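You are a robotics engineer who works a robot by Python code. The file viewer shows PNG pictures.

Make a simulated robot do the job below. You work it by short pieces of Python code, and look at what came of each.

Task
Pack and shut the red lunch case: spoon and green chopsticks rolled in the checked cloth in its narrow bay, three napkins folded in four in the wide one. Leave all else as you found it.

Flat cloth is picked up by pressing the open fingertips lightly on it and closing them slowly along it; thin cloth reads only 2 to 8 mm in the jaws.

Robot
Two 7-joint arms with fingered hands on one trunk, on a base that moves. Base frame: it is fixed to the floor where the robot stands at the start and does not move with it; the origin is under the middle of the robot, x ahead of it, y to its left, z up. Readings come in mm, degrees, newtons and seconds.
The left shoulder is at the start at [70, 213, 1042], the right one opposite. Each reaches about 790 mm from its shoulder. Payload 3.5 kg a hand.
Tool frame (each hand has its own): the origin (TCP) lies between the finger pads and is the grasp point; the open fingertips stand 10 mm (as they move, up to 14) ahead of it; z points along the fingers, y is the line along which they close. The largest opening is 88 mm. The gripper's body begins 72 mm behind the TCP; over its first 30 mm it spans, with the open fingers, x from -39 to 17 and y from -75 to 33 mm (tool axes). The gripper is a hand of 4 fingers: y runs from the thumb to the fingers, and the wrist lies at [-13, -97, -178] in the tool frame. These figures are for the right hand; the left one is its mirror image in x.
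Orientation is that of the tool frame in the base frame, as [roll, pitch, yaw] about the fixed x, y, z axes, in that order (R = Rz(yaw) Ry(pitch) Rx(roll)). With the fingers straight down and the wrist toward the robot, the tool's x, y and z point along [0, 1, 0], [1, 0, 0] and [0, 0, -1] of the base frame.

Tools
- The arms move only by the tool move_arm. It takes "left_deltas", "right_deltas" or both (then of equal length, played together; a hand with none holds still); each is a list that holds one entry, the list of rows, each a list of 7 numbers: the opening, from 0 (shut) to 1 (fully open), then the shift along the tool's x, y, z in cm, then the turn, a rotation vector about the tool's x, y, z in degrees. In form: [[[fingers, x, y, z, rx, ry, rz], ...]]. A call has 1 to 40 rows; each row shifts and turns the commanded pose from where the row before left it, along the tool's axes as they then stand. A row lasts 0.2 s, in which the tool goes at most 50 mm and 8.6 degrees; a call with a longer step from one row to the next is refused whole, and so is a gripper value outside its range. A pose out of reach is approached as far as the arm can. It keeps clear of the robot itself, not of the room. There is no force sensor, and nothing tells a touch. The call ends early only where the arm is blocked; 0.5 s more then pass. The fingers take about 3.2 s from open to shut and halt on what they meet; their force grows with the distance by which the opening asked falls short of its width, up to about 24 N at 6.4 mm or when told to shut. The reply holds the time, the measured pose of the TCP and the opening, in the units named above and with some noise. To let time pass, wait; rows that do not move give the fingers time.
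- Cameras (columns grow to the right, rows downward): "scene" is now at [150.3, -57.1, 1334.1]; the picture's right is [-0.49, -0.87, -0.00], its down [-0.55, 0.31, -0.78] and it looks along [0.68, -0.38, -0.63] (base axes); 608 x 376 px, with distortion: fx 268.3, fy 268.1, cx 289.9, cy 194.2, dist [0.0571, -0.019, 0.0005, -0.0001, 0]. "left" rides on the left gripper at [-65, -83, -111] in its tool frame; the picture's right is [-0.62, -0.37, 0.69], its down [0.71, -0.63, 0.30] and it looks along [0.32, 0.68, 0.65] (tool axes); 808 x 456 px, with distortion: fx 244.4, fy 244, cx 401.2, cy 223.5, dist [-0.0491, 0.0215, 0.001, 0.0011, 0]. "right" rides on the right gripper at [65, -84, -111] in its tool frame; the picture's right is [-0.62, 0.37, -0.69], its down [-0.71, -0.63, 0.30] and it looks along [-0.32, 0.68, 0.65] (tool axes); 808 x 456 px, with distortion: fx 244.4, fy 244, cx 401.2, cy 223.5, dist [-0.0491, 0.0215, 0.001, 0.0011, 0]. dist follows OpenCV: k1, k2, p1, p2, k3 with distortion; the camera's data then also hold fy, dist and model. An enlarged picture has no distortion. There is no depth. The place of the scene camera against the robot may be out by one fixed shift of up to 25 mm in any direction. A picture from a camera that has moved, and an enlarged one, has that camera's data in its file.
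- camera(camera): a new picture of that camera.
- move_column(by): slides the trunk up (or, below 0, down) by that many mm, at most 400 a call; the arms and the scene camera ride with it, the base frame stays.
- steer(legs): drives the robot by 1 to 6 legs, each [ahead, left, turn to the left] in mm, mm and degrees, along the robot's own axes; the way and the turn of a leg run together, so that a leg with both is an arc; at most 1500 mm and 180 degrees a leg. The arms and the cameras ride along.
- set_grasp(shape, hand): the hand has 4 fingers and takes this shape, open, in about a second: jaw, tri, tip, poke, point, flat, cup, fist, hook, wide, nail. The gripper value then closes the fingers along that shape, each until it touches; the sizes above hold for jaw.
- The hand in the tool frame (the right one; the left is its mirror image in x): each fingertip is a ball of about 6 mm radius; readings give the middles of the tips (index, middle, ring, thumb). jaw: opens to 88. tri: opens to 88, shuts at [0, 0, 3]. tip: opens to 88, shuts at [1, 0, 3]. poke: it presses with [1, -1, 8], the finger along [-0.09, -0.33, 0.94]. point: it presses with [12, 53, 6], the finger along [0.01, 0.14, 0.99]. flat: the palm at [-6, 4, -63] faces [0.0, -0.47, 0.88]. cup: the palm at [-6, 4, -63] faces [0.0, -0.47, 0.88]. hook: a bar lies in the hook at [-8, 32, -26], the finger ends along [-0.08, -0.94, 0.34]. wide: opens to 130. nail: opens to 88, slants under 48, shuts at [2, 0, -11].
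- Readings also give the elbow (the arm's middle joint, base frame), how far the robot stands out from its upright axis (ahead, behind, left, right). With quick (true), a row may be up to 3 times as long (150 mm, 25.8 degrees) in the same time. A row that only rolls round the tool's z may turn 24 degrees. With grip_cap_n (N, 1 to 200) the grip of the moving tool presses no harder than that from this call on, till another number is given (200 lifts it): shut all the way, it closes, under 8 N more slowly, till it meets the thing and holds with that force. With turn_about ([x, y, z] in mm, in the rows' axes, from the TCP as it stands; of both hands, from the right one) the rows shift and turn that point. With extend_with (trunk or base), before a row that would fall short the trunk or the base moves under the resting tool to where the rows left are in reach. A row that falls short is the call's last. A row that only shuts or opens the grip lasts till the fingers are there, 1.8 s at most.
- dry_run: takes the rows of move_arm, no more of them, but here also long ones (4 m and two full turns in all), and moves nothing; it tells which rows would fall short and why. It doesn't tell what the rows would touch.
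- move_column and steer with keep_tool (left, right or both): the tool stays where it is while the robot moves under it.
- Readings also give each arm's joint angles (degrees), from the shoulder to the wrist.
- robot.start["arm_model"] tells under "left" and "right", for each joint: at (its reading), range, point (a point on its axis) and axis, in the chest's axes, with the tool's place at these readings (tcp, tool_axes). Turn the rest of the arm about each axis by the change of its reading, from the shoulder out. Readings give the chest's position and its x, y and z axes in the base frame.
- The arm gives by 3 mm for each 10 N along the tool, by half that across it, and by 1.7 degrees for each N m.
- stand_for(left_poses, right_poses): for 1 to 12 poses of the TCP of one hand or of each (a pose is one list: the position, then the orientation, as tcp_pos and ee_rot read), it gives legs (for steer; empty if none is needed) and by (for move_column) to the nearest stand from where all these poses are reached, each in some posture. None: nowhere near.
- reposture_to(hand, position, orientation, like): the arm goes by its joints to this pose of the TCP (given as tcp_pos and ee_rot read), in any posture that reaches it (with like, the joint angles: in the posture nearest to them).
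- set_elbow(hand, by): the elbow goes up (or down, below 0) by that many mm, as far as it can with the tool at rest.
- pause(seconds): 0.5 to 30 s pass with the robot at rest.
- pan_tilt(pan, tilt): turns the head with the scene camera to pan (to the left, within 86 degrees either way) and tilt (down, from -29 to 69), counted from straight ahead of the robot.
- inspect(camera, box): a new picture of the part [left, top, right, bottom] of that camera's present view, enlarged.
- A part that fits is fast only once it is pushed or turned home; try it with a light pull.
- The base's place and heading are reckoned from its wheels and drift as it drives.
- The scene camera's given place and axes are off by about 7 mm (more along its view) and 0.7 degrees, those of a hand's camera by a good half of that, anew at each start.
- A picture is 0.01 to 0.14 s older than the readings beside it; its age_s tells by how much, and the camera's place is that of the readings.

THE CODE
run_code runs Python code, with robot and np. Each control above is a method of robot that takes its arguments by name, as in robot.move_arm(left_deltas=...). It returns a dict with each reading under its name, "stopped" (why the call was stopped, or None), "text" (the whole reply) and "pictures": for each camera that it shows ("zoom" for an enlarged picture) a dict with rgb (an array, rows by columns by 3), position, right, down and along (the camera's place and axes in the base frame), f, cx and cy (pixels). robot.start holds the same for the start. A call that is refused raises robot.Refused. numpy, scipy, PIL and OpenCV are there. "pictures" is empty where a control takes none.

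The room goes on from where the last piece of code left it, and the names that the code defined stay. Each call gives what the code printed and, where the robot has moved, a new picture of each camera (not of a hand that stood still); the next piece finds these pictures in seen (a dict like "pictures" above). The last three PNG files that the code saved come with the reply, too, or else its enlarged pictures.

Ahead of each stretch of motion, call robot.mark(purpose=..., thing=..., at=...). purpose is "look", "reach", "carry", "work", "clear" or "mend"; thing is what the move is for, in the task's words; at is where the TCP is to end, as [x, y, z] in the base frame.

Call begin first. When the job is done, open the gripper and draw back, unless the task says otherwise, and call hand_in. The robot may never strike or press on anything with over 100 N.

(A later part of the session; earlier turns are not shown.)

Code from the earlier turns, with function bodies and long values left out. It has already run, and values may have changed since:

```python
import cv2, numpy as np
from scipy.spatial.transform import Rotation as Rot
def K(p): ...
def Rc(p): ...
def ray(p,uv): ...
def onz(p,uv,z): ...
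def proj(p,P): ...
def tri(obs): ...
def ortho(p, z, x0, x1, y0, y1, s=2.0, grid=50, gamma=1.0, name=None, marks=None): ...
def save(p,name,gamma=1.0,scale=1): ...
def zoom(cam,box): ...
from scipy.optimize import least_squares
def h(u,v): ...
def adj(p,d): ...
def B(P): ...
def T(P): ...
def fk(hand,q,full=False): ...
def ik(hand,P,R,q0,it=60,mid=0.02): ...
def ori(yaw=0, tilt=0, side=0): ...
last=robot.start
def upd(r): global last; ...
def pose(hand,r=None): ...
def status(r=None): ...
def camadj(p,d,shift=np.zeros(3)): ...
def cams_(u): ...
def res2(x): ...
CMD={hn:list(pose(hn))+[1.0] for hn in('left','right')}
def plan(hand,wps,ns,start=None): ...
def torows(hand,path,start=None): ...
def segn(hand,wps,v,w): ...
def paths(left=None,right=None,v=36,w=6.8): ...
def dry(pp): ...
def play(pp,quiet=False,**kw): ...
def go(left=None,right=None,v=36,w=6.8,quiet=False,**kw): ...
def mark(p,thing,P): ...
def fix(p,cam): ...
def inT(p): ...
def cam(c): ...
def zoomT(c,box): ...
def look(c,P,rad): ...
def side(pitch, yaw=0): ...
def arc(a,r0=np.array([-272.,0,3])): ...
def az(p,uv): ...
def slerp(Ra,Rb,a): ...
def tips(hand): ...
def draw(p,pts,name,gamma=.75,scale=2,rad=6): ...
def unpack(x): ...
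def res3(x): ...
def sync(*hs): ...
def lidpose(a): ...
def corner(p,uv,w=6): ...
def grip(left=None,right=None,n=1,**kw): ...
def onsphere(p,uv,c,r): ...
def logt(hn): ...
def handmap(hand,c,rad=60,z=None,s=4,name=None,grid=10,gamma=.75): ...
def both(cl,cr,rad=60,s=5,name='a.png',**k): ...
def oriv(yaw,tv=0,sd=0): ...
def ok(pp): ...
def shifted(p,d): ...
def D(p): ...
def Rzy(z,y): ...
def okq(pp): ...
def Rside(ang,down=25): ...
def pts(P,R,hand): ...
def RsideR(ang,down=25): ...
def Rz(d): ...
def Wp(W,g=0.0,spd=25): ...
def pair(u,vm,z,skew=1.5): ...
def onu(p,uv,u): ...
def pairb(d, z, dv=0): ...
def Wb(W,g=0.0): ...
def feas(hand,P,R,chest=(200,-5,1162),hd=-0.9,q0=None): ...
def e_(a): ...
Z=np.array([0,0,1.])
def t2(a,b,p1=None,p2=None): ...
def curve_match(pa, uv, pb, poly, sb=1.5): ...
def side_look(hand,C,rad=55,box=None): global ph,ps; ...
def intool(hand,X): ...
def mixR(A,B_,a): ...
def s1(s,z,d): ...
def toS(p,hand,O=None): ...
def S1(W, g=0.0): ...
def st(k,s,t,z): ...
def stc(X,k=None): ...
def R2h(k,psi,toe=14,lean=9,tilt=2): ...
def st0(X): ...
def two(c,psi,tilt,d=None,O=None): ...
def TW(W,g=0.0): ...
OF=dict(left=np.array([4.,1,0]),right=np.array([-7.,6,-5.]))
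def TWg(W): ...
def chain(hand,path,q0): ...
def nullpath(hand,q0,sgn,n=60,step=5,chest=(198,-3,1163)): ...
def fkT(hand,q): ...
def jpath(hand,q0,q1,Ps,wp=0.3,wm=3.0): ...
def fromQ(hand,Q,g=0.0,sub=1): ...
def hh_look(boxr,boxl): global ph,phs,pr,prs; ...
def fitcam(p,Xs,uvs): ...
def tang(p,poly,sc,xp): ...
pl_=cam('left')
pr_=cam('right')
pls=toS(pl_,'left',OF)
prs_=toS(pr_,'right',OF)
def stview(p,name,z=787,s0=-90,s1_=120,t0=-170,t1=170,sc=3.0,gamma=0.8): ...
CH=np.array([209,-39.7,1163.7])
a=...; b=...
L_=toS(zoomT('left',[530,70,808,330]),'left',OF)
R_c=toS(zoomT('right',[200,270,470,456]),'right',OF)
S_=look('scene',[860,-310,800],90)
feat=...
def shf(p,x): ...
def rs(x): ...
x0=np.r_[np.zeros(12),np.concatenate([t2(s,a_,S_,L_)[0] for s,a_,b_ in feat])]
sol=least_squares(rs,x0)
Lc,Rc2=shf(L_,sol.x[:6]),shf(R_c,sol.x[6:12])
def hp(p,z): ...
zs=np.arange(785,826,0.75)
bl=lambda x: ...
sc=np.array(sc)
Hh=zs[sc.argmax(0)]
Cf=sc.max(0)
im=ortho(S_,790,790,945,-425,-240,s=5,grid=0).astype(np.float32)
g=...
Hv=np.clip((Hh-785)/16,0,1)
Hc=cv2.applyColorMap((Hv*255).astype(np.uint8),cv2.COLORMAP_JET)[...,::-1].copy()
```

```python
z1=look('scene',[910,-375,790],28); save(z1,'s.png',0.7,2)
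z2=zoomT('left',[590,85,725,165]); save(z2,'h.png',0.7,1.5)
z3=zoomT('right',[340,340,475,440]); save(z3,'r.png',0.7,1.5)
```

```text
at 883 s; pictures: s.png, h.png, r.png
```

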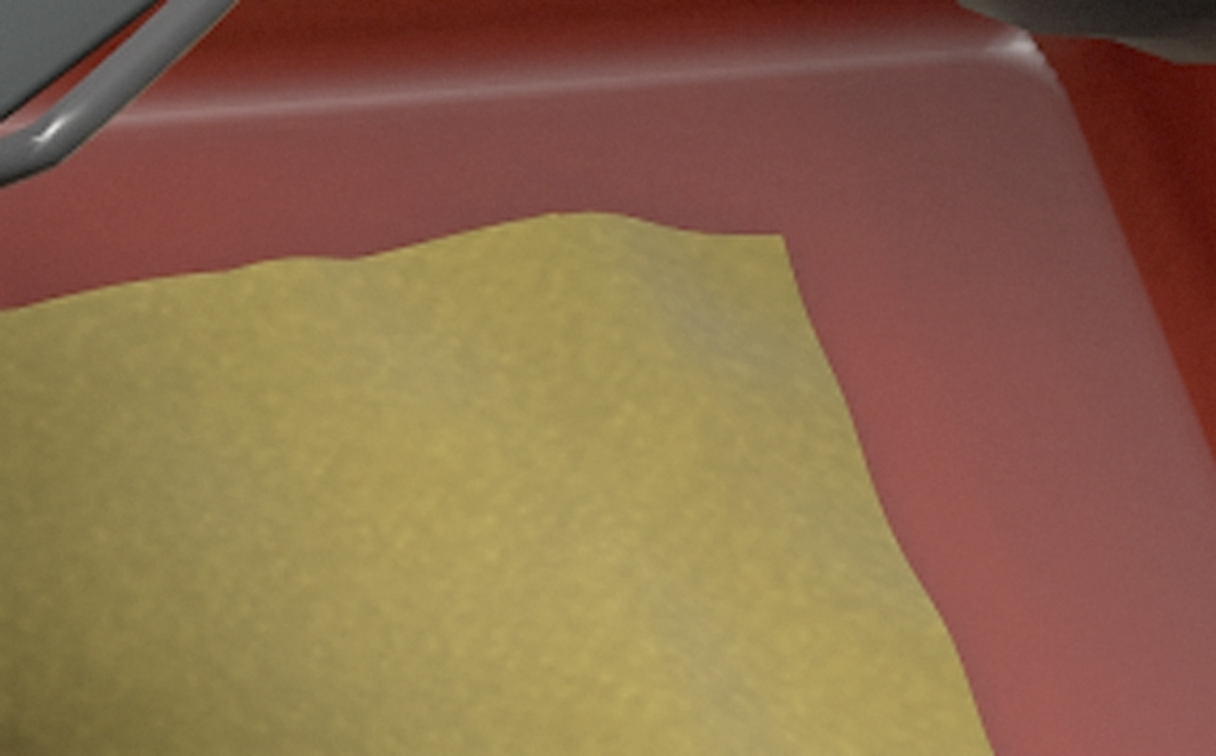

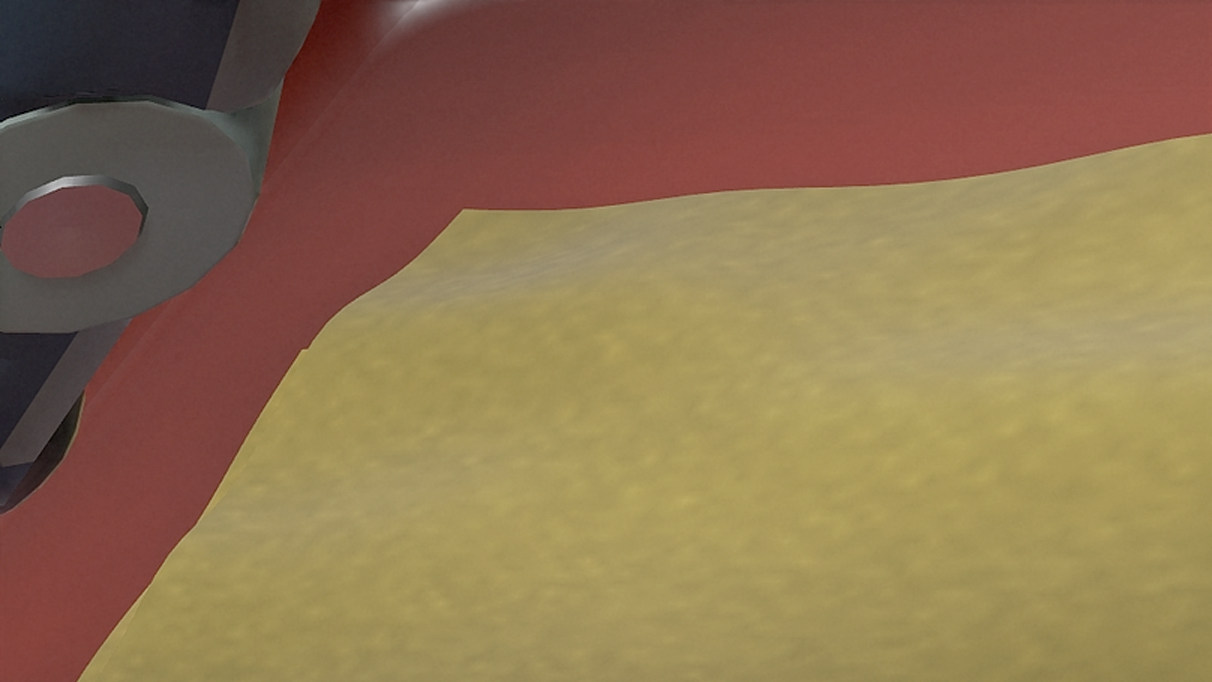

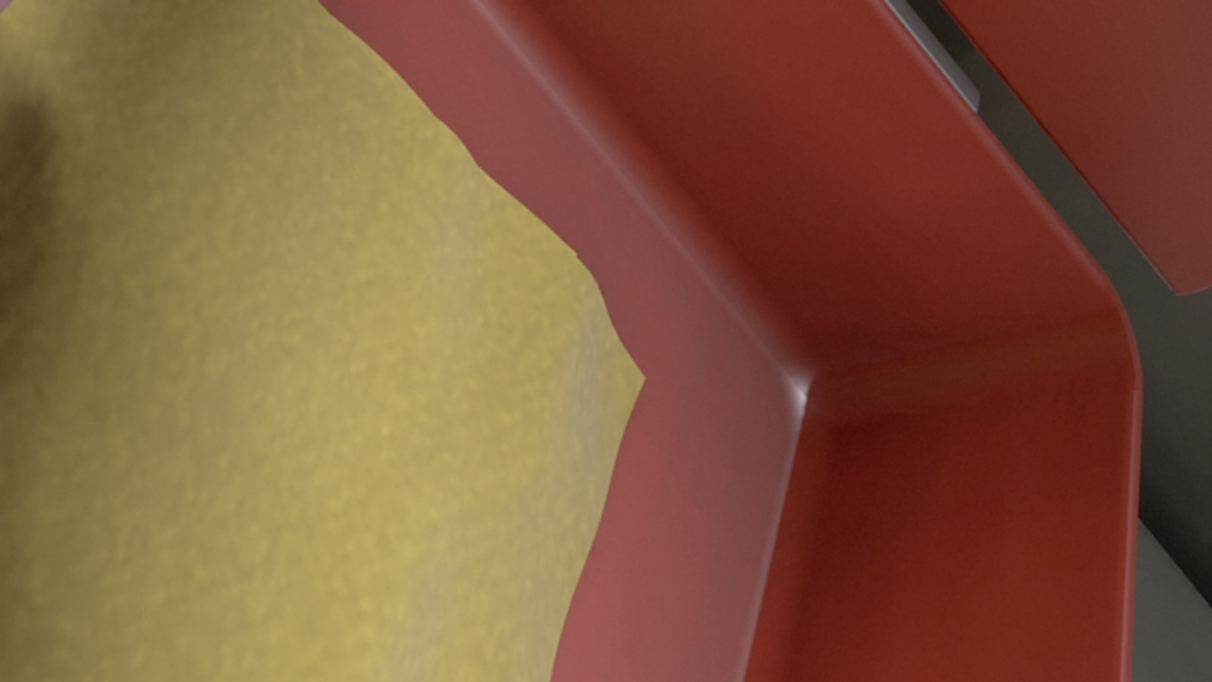

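```python
mark('reach','green napkin',[850,280,830])
g0={k:CMD[k][2] for k in CMD}
upd(robot.steer(legs=[[-30,73,0]])); sync(); status()
for k in g0: CMD[k][2]=g0[k]
CH=np.array(T(last['chest_pos'])) if 'chest_pos' in last else CH
ps=look('scene',[890,290,800],75); save(ps,'s.png',0.7,2); print([k for k in last if 'chest' in k])
```

```text
left [855.3 -81.5 915.2] z [0.2, -0.17, -0.96] y [0.94, -0.24, 0.24] w 30.0 jaw q [107.0, -7.0, 41.0, 66.0, 23.0, 12.0, -17.0] elb [ 552.  151. 1228.]
right [ 844.5 -176.4  909.8] z [0.21, 0.17, -0.96] y [0.94, 0.24, 0.24] w 29.2 jaw q [115.0, 26.0, 27.0, 87.0, -0.0, 10.0, -39.0] elb [ 516. -336. 1255.]
t 884.3 stopped None chest [ 200.1   -0.7 1163.8] base [184.6, -45.7, -15.3]
['chest position', 'chest axes']
at 884 s; pictures: scene, right, left, s.png
```

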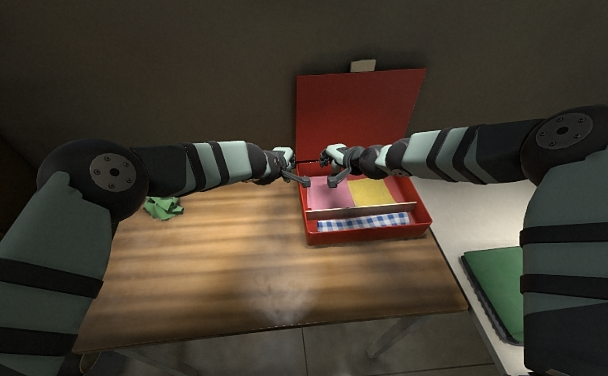

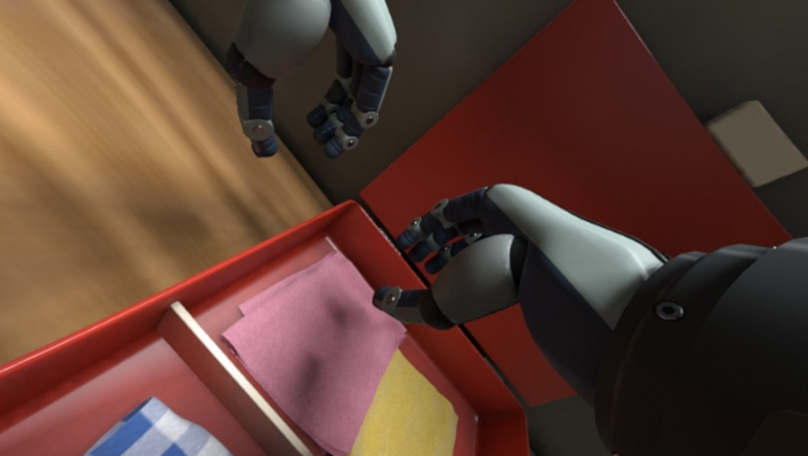

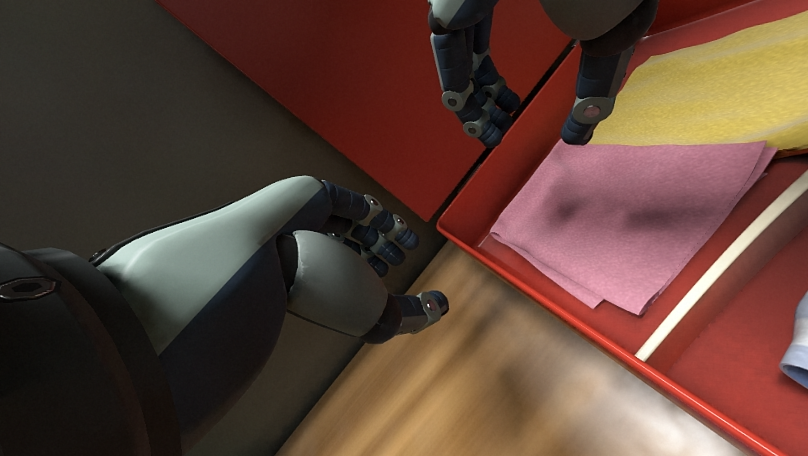

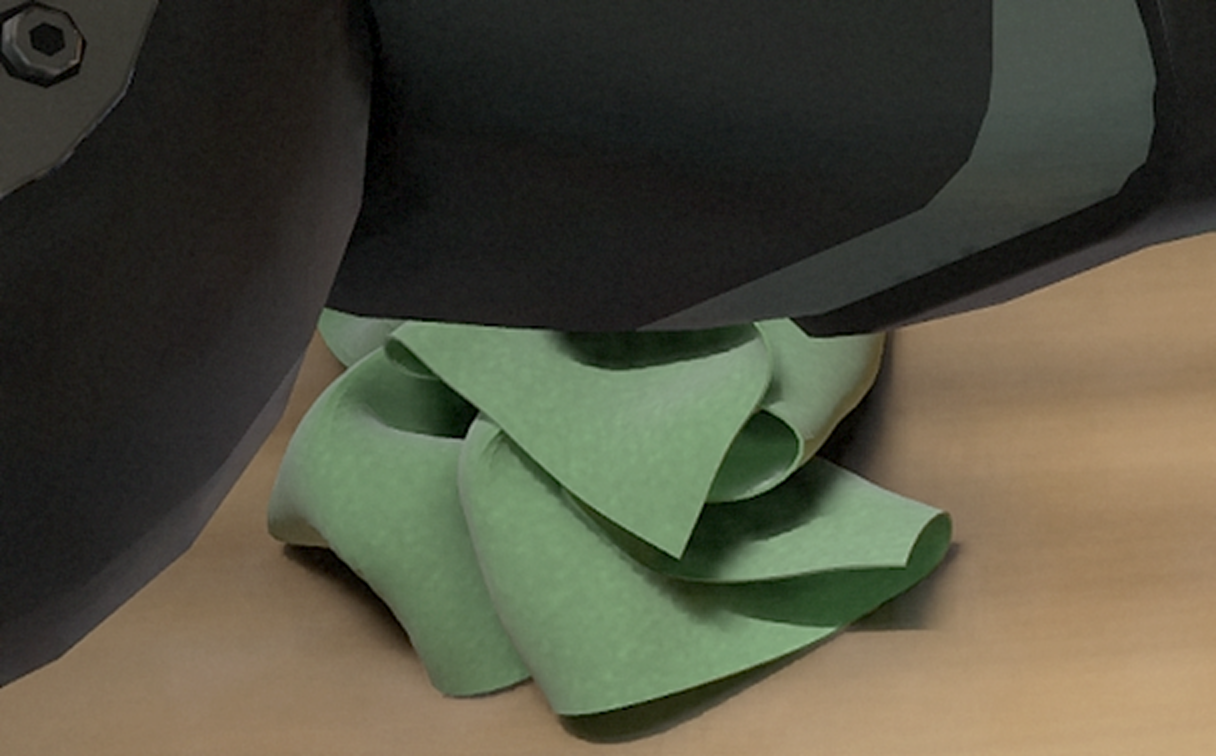

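```python
CH=np.array([200.1,-0.7,1163.8]); psG=ps
for z in (805,820,835): print(z,[onz(ps,h(*x),z).round(0) for x in [(680,557),(500,425),(390,340),(735,425),(770,370)]])
im=pl_['rgb'][280:400,310:440]; save(im,'h.png',0.6,7)
im=pr_['rgb'][10:90,335:420]; save(im,'r.png',0.6,9)
for z in (805,820,835): X=onz(ps,h(680,557),z); print(z,(proj(pls,[X])[0]-[310,280])*7,(proj(prs_,[X])[0]-[335,10])*9)
for yaw in (20,35,50,65):
    for tl in (40,50): print(yaw,tl,feas('left',[845,270,822],ori(yaw,tl),CH))
```

```text
805 [array([841., 273., 805.]), array([873., 310., 805.]), array([895., 333., 805.]), array([869., 269., 805.]), array([881., 265., 805.])]
820 [array([830., 266., 820.]), array([861., 302., 820.]), array([882., 324., 820.]), array([857., 262., 820.]), array([868., 258., 820.])]
835 [array([818., 259., 835.]), array([849., 293., 835.]), array([869., 315., 835.]), array([845., 255., 835.]), array([856., 251., 835.])]
805 [646.7 328.7] [346.7 459.7]
820 [639.4 293.3] [383.2 434.3]
835 [630.9 252.8] [423.5 406.4]
20 40 ([93, 20, 27, 83, 23, 68, -6], 0, 0, 43)
20 50 ([88, 18, 25, 79, 19, 79, -6], 0, 0, 36)
35 40 ([81, 21, 56, 72, 51, 74, -1], 0, 0, 33)
35 50 ([77, 19, 54, 67, 46, 85, -2], 0, 0, 30)
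50 40 ([72, 11, 73, 49, 68, 77, 5], 0, 0, 16)
50 50 ([68, 10, 72, 46, 57, 89, -3], 0, 0, 26)
65 40 ([66, 3, 91, 29, 50, 87, -19], 0, 0, 26)
65 50 ([63, 2, 83, 28, 28, 94, -34], 0, 0, 21)
at 884 s; pictures: h.png, r.png
```

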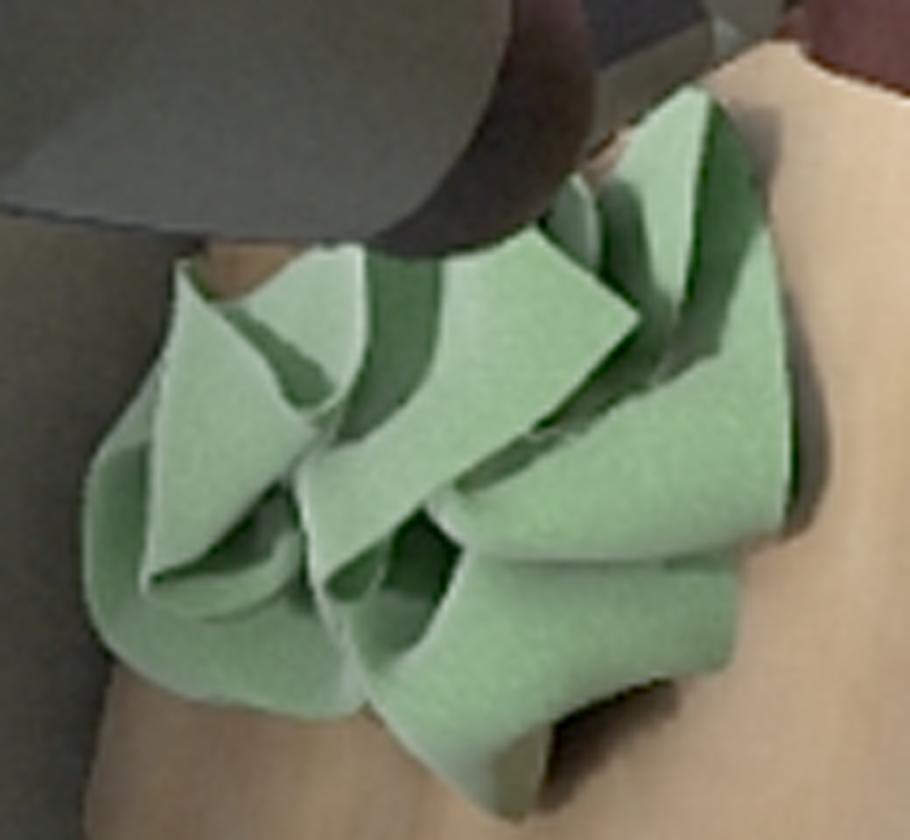

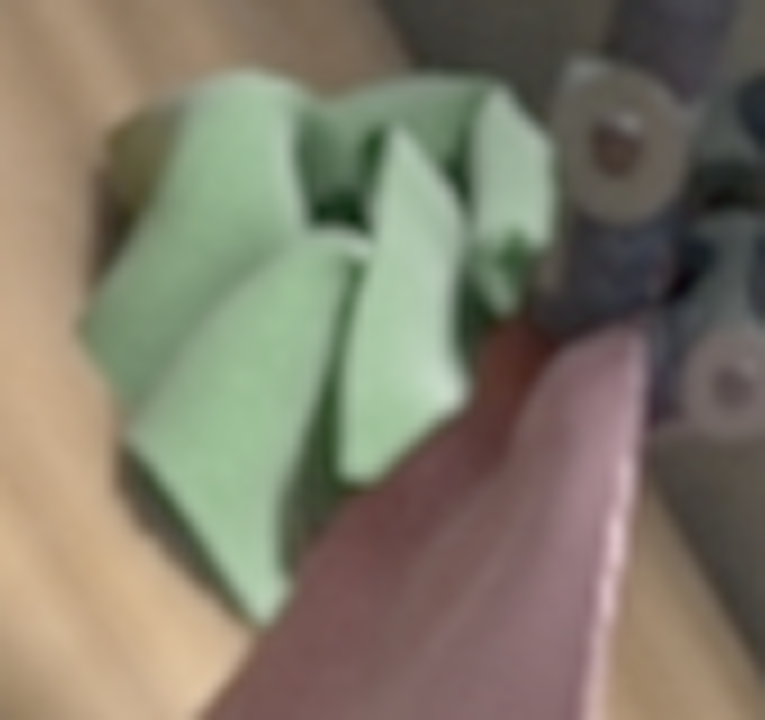

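```python
Cg=np.array([837,271,810.]); Rg=ori(42,46)
Pg=Cg+OF['left']-48*e_(42)+24*Z
pp=paths(left=[([800,60,925],mixR(CMD['left'][1],Rg,.35),0.35,32),([785,190,875],mixR(CMD['left'][1],Rg,.85),0.3,28),(Pg,Rg,0.3,16)])
if ok(pp):
    mark('reach','green napkin corner',Cg); play(pp); status()
    ph=zoomT('left',[350,170,600,370]); save(ph,'h.png',0.7,1.5); ps=look('scene',[850,275,805],60); save(ps,'s.png',0.7,2)
```

```text
left at [805.1 239.9 833.6] err [-0.2  0.  -0.4] 0.3 deg w 26.9
left [805.1 239.9 833.6] z [0.54, 0.48, -0.7] y [0.52, 0.47, 0.72] w 26.9 jaw q [86.0, -16.0, 11.0, 68.0, 83.0, 31.0, 65.0] elb [ 547.  121. 1112.]
right [ 844.4 -176.8  909.7] z [0.21, 0.17, -0.96] y [0.94, 0.24, 0.24] w 29.2 jaw q [115.0, 26.0, 27.0, 87.0, 0.0, 10.0, -39.0] elb [ 515. -336. 1253.]
t 887.9 stopped None chest [ 200.    -0.7 1160.6] base [184.6, -45.8, -15.3]
at 888 s; pictures: scene, left, h.png, s.png
```

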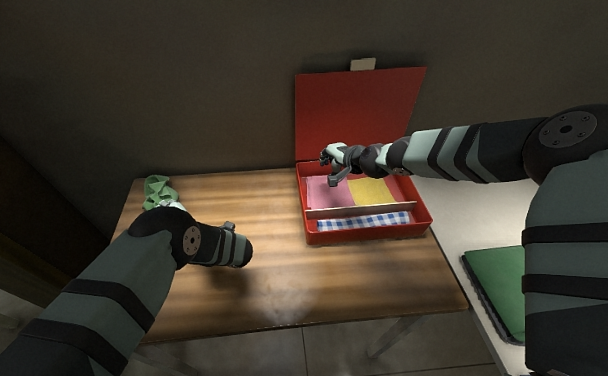

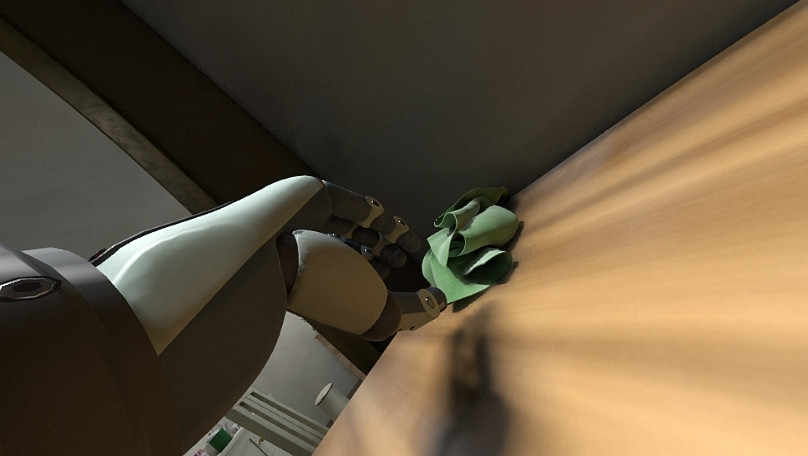

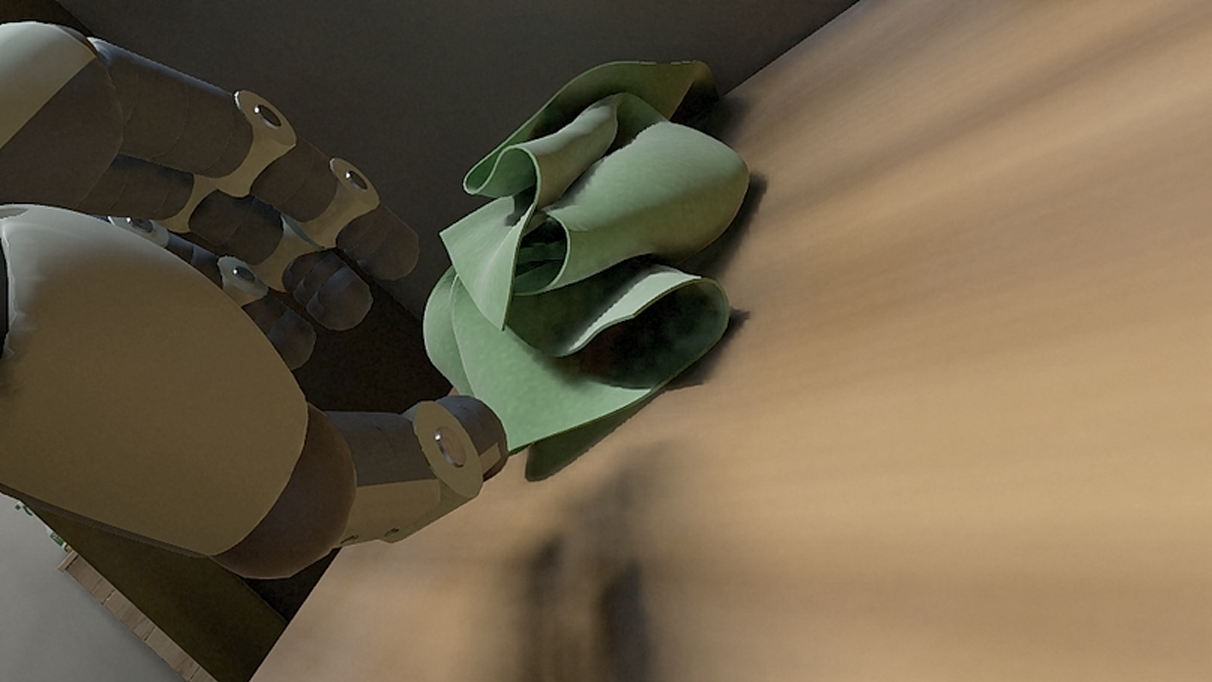

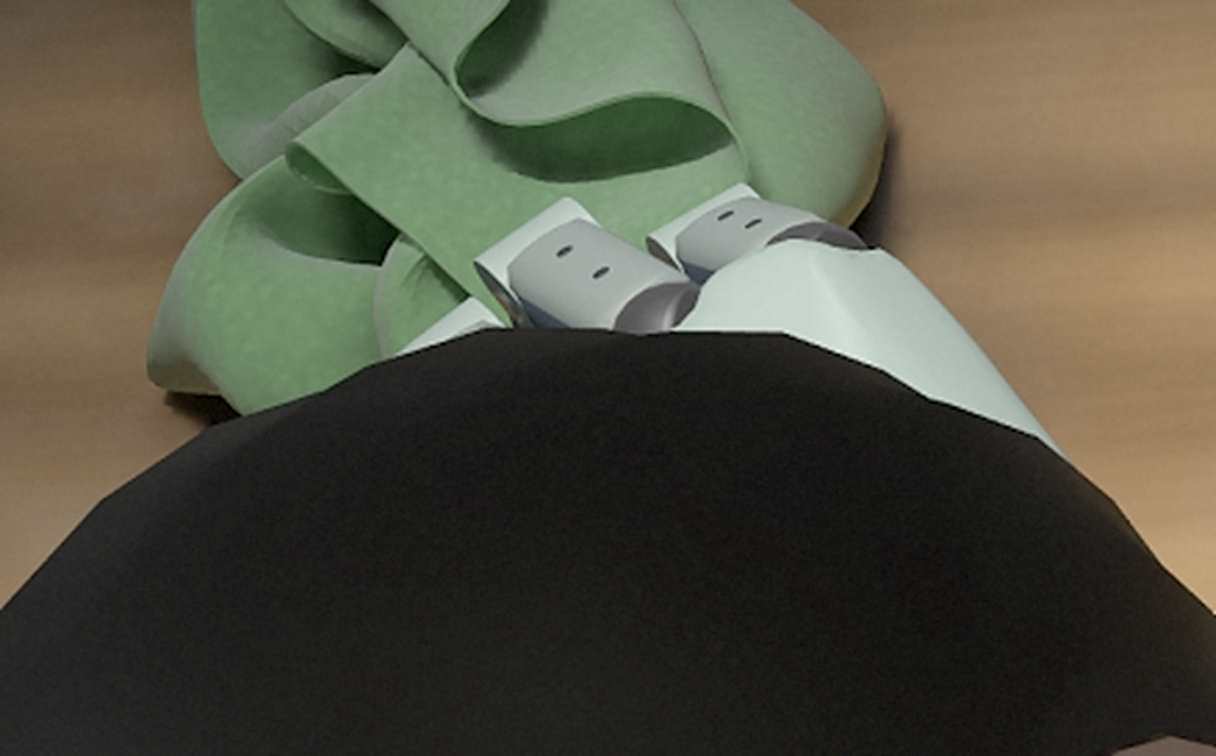

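```python
phs=toS(ph,'left',OF)
for n,x,y in [('corner',(680,557),(503,330)),('left edge end',(387,341),(441,233)),('low lip',(565,714),(510,452)),('right loop',(945,512),(716,281)),('kink',(905,565),(635,316)),('under edge',(690,580),(563,356))]:
    X,e=t2(x,y,psG,phs); print(n,X,e,intool('left',X))
for x in [(705,500),(735,425),(770,370)]:
    X,e=curve_match(psG,h(*x),phs,[(503,330),(512,290),(517,250),(527,220),(538,195)]); print('right edge',X,e,intool('left',X))
for x in [(620,522),(560,480),(500,425)]:
    X,e=curve_match(psG,h(*x),phs,[(503,330),(480,310),(462,282),(441,233)]); print('left edge',X,e,intool('left',X))
print(last['left_fingertips'])
```

```text
corner [833.9 269.7 813.2] [1.0, 1.0] [ 1.1 16.7 46.5]
left edge end [870.3 317.3 832.7] [0.4, 0.4] [12.4 71.8 75.1]
low lip [822.5 294.8 788.6] [0.2, 0.2] [27.4  4.8 69.5]
right loop [856.3 236.2 791.3] [0.8, 0.8] [-38.8  -2.9  57.8]
kink [837.3 236.9 801.8] [0.9, 0.9] [-25.6  -4.9  40.6]
under edge [841.9 275.  796.7] [0.7, 0.7] [-0.2 11.5 64.8]
right edge [842.5 264.9 818.6] 0.3 [-8.2 22.8 45. ]
right edge [853.1 259.8 824.7] 0.2 [-19.1  30.3  44. ]
right edge [861.4 254.3 828.4] 19.8 [-28.7  34.7  43.3]
left edge [837.9 277.3 820.3] 0.2 [ 4.1 27.4 47.3]
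left edge [845.2 287.3 823.6] 0.3 [ 6.7 38.3 53.7]
left edge [854.1 297.  828.4] 0.4 [ 8.  50.8 59.7]
[[-4.5, 18.7, 2.6], [8.9, 19.2, 2.9], [22.7, 19.8, -0.4], [-0.5, -19.8, 2.1]]
at 888 s; pictures: none, as the robot has not moved
```

```python
Cg=np.array([833.9,269.7,813.2]); Rg=ori(45,52); dg=e_(45); lg=e_(135)
def thumbTCP(inn,lat,z,g,R=None):
    R=Rg if R is None else R
    Pth=np.r_[(Cg+inn*dg+lat*lg)[:2],z]; return Pth+OF['left']-R@[-0.5,-(44*g+6.6),2.2]
W=[(thumbTCP(-14,-8.5,805,.36),Rg,.36,10),(thumbTCP(8,-8.5,805.5,.36),Rg,.36,7),(thumbTCP(7,-8.5,821,.36),Rg,.36,6)]
pp=paths(left=W); print([w[0] for w in W])
if ok(pp):
    mark('reach','green napkin corner',W[-1][0]); play(pp); status()
    ph=zoomT('left',[370,200,540,340]); save(ph,'h.png',0.6,1.5)
```

```text
[array([842.2, 263.7, 824. ]), array([857.8, 279.2, 824.5]), array([857. , 278.5, 840. ])]
left at [857.3 277.9 840. ] err [ 0.3 -0.7 -0. ] 0.2 deg w 30.8
left [857.3 277.9 840. ] z [0.56, 0.56, -0.61] y [0.44, 0.43, 0.79] w 30.8 jaw q [77.0, -14.0, 3.0, 44.0, 75.0, 28.0, 51.0] elb [ 539.  135. 1066.]
right [ 844.3 -176.8  909.8] z [0.21, 0.17, -0.96] y [0.94, 0.24, 0.24] w 29.2 jaw q [116.0, 26.0, 27.0, 87.0, 0.0, 10.0, -39.0] elb [ 515. -336. 1253.]
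t 890.5 stopped None chest [ 199.9   -0.9 1160.5] base [184.6, -45.8, -15.3]
at 891 s; pictures: scene, left, h.png
```

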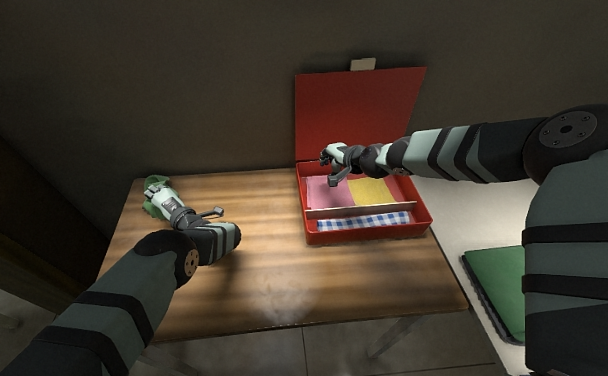

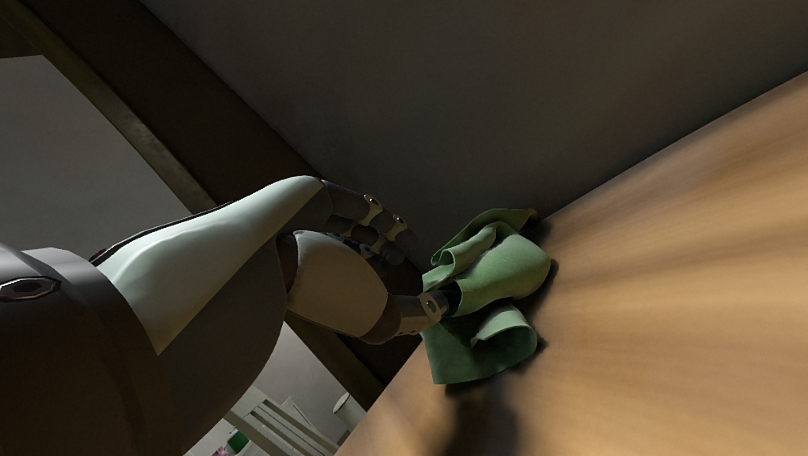

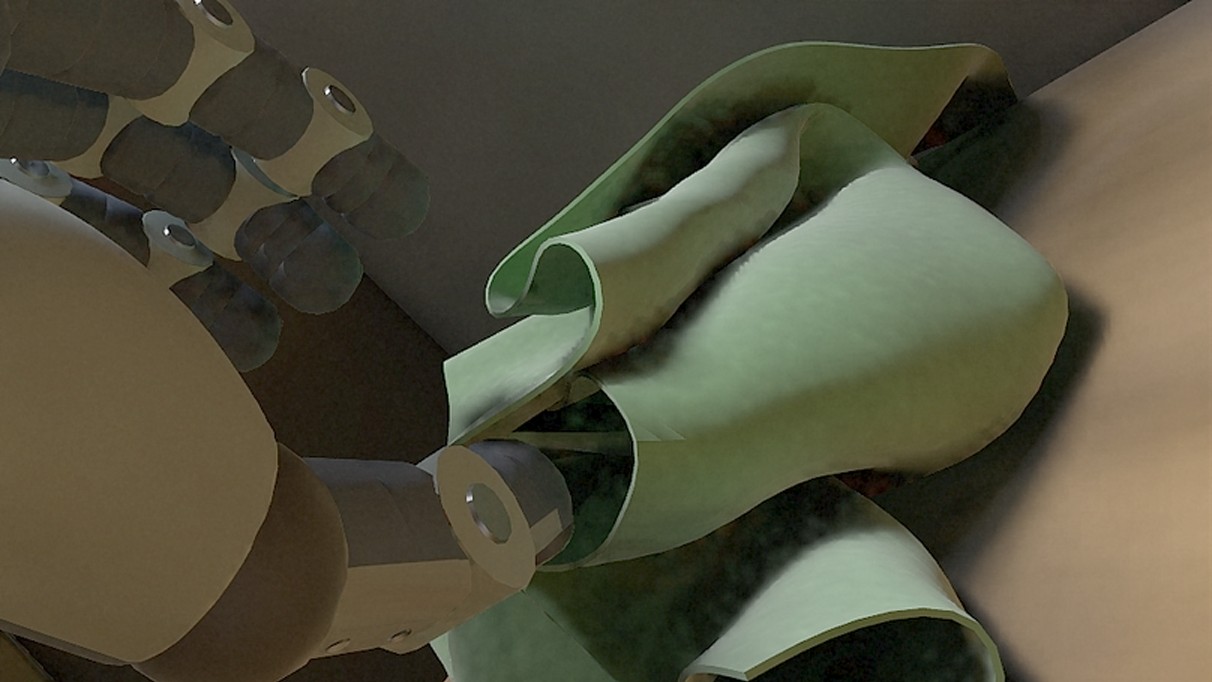

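```python
phs=toS(ph,'left',OF); P_,R_=pose('left'); P_=P_-OF['left']
def rayx(uv,xs):
    o,d=ray(phs,np.array(uv)/1.5); o=R_.T@(o-P_); d=R_.T@d
    return [(o+d*(x-o[0])/d[0]).round(1).tolist() for x in xs]
print('corner?',rayx((447,447),(0,5,10)))
print('edge',rayx((500,410),(-10,-5,0,5)),rayx((560,372),(-20,-10,0)))
print('thumb centre px',proj(phs,tips('left')-OF['left'])*1.5, last['left_fingertips'])
for X in [(833.9,269.7,813.2),(842.5,264.9,818.6),(853.1,259.8,824.7),(870.3,317.3,832.7),(845.2,287.3,823.6)]: print(intool('left',X),proj(phs,[X])*1.5)
ps=look('scene',[850,275,815],45); save(ps,'s.png',0.6,2)
c=zoomT('left',[410,265,470,315]); save(c,'h.png',0.5,1.5)
```

```text
corner? [[0.0, -15.8, -4.6], [5.0, -10.8, 3.9], [10.0, -5.7, 12.4]]
edge [[-10.0, -19.5, -8.7], [-5.0, -13.8, 1.0], [0.0, -8.1, 10.8], [5.0, -2.5, 20.5]] [[-20.0, -23.9, -13.7], [-10.0, -10.8, 9.4], [0.0, 2.3, 32.6]]
thumb centre px [[391.6 196.5]
 [324.5 269.5]
 [246.2 338.6]
 [513.2 496.5]] [[-6.2, 21.2, 2.9], [8.6, 21.8, 3.3], [23.5, 21.6, 0.5], [-0.6, -21.9, 1.9]]
[  8.6 -32.7   1.6] [[502.5 638.1]]
[ -0.9 -26.8   0.4] [[528.5 533.2]]
[-11.9 -19.6  -0.2] [[561.4 409.8]]
[16.7 19.1 36.5] [[448.4 362.1]]
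[ 13.1 -12.   11.3] [[447.5 503.6]]
at 891 s; pictures: s.png, h.png
```

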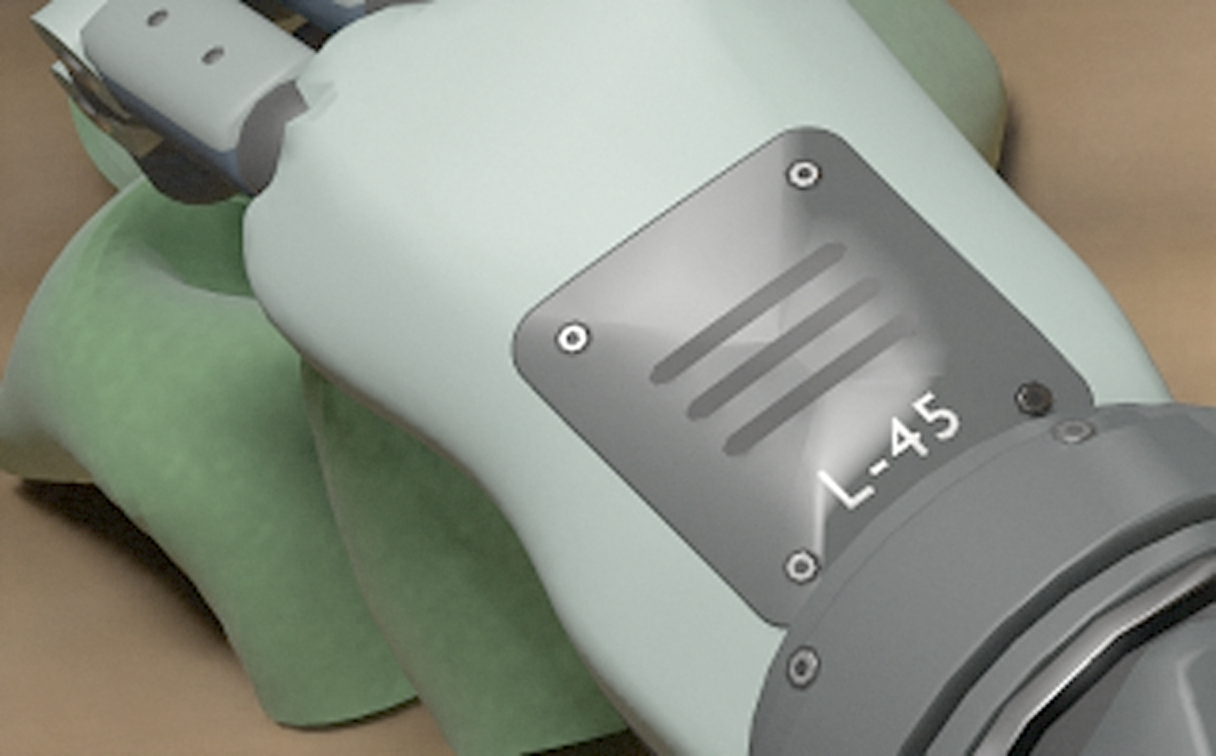

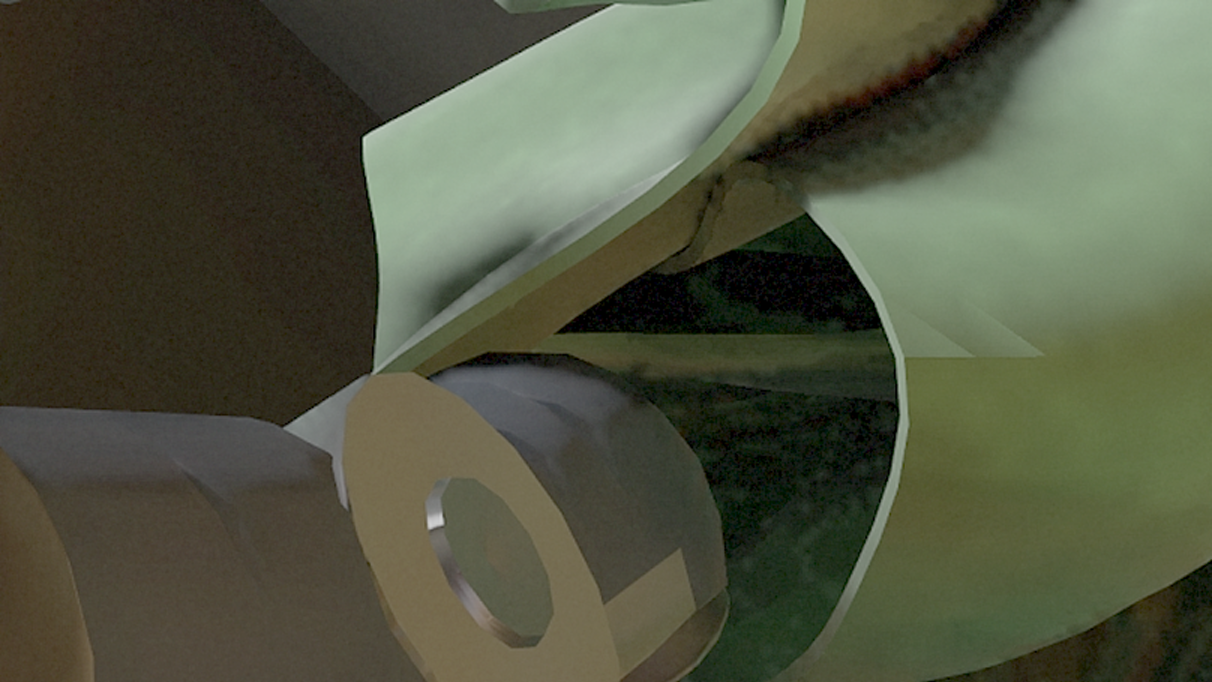

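```python
P0_=CMD['left'][0]; P1_=P0_+Rg@[1,-8,2]
mark('reach','green napkin corner',P1_); go(left=[(P1_,Rg,0.0,None,7),(P1_,Rg,0.0,None,2)],grip_cap_n=12)
ph=zoomT('left',[370,200,540,340]); save(ph,'h.png',0.6,1.5)
```

```text
left at [853.7 276.7 832.8] err [-0.3 -0.1  0.3] 0.2 deg w 0.0
at 895 s; pictures: scene, left, h.png
```

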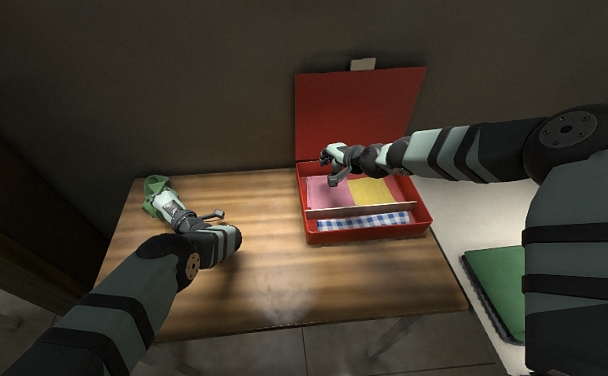

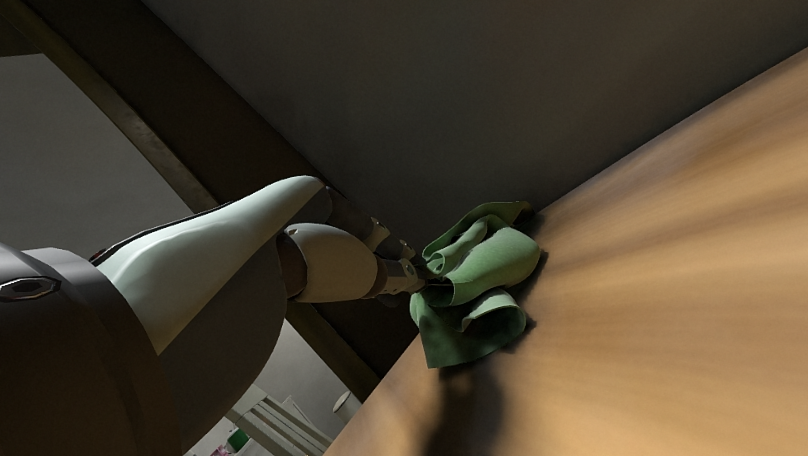

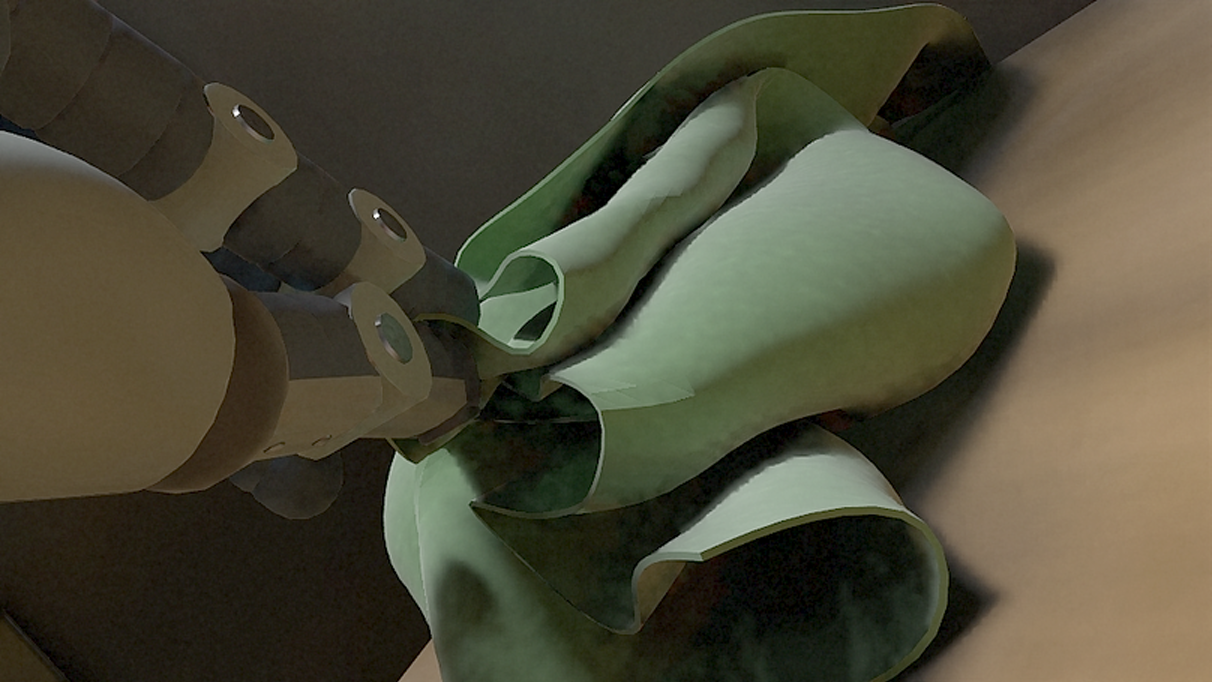

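```python
W=[(P1_+[-14,-12,40],ori(43,44),0,14),(P1_+[-32,-32,95],ori(40,32),0,22)]
pp=paths(left=W)
if ok(pp):
    mark('carry','green napkin',[700,100,1138]); play(pp)
    ph=zoomT('left',[330,170,600,400]); save(ph,'h.png',0.6,1.5)
```

```text
left at [820.6 245.3 928.2] err [-1.3  0.4  0.7] 0.2 deg w 0.0
at 897 s; pictures: scene, left, h.png
```

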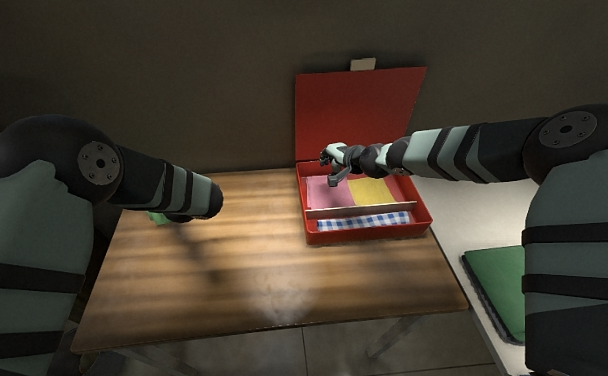

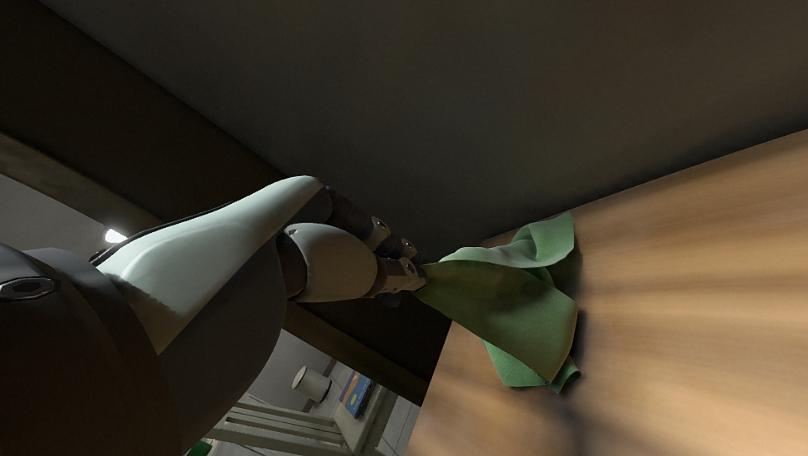

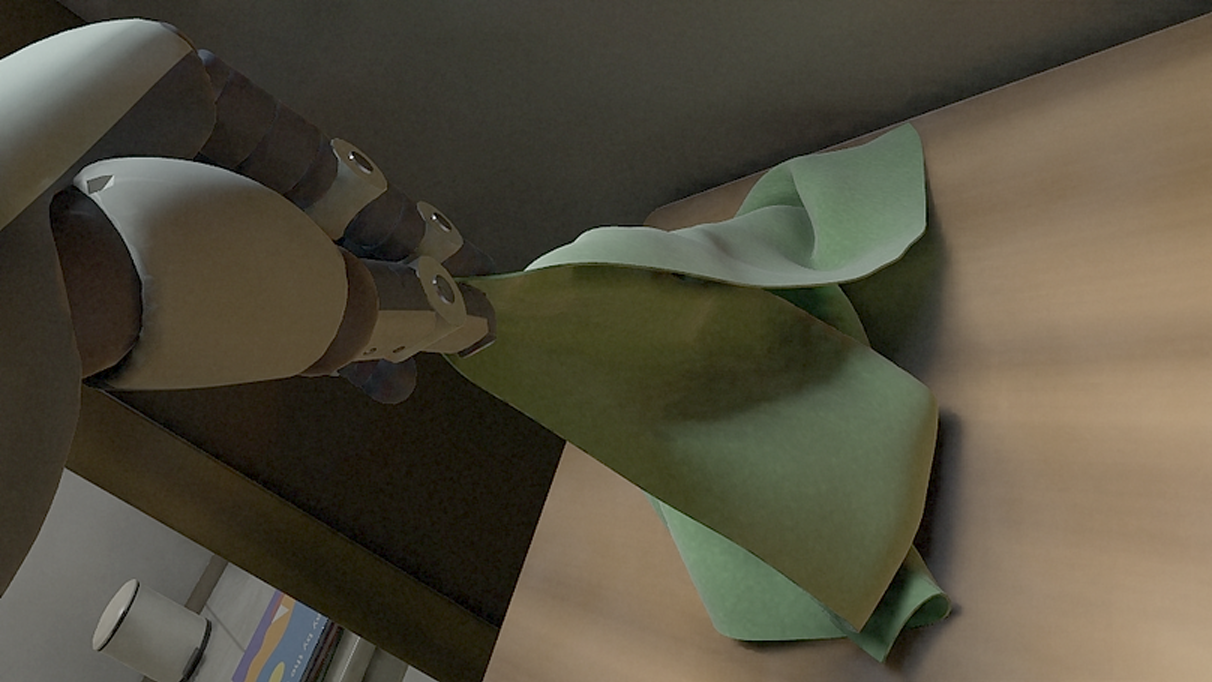

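```python
Wl=[([785,205,1030],ori(32,15),0,24),([730,150,1112],ori(24,4),0,20),([705,115,1138],ori(20),0,12)]
Rw=mixR(ori(0),RsideR(0,25),.6)
Wr=[([790,-140,940],mixR(CMD['right'][1],Rw,.35),0.35,24),([730,-95,955],mixR(CMD['right'][1],Rw,.75),0.35,20),([705,-65,960],Rw,0.35,12)]
pp=paths(left=Wl,right=Wr)
if ok(pp):
    mark('carry','green napkin',[705,115,1138]); play(pp); upd(robot.pause(seconds=2.5)); status()
    ps=look('scene',[705,115,960],130); save(ps,'s.png',0.7,2)
    pr=cam('right'); save(pr,'r.png',0.7,1.5); ph=zoomT('left',[380,170,700,420]); save(ph,'h.png',0.7,1.5)
```

```text
left at [ 703.3  115.2 1138.8] err [-1.7  0.2  0.8] 0.3 deg w 0.0
right at [705.3 -64.8 960.4] err [0.3 0.2 0.4] 0.3 deg w 29.2
left [ 703.2  115.3 1138.7] z [0.0, -0.01, -1.0] y [0.94, 0.34, -0.0] w 0.0 jaw q [160.0, 7.0, 39.0, 106.0, 51.0, -22.0, 16.0] elb [ 390.  226. 1431.]
right [705.3 -65.  960.3] z [0.0, 0.63, -0.78] y [1.0, -0.0, 0.01] w 29.2 jaw q [124.0, 35.0, 35.0, 118.0, 5.0, 18.0, -8.0] elb [ 479. -374. 1282.]
t 903.6 stopped None chest [ 199.    -0.4 1160.5] base [184.6, -45.8, -15.3]
at 905 s; pictures: scene, right, left, s.png, r.png, h.png
```

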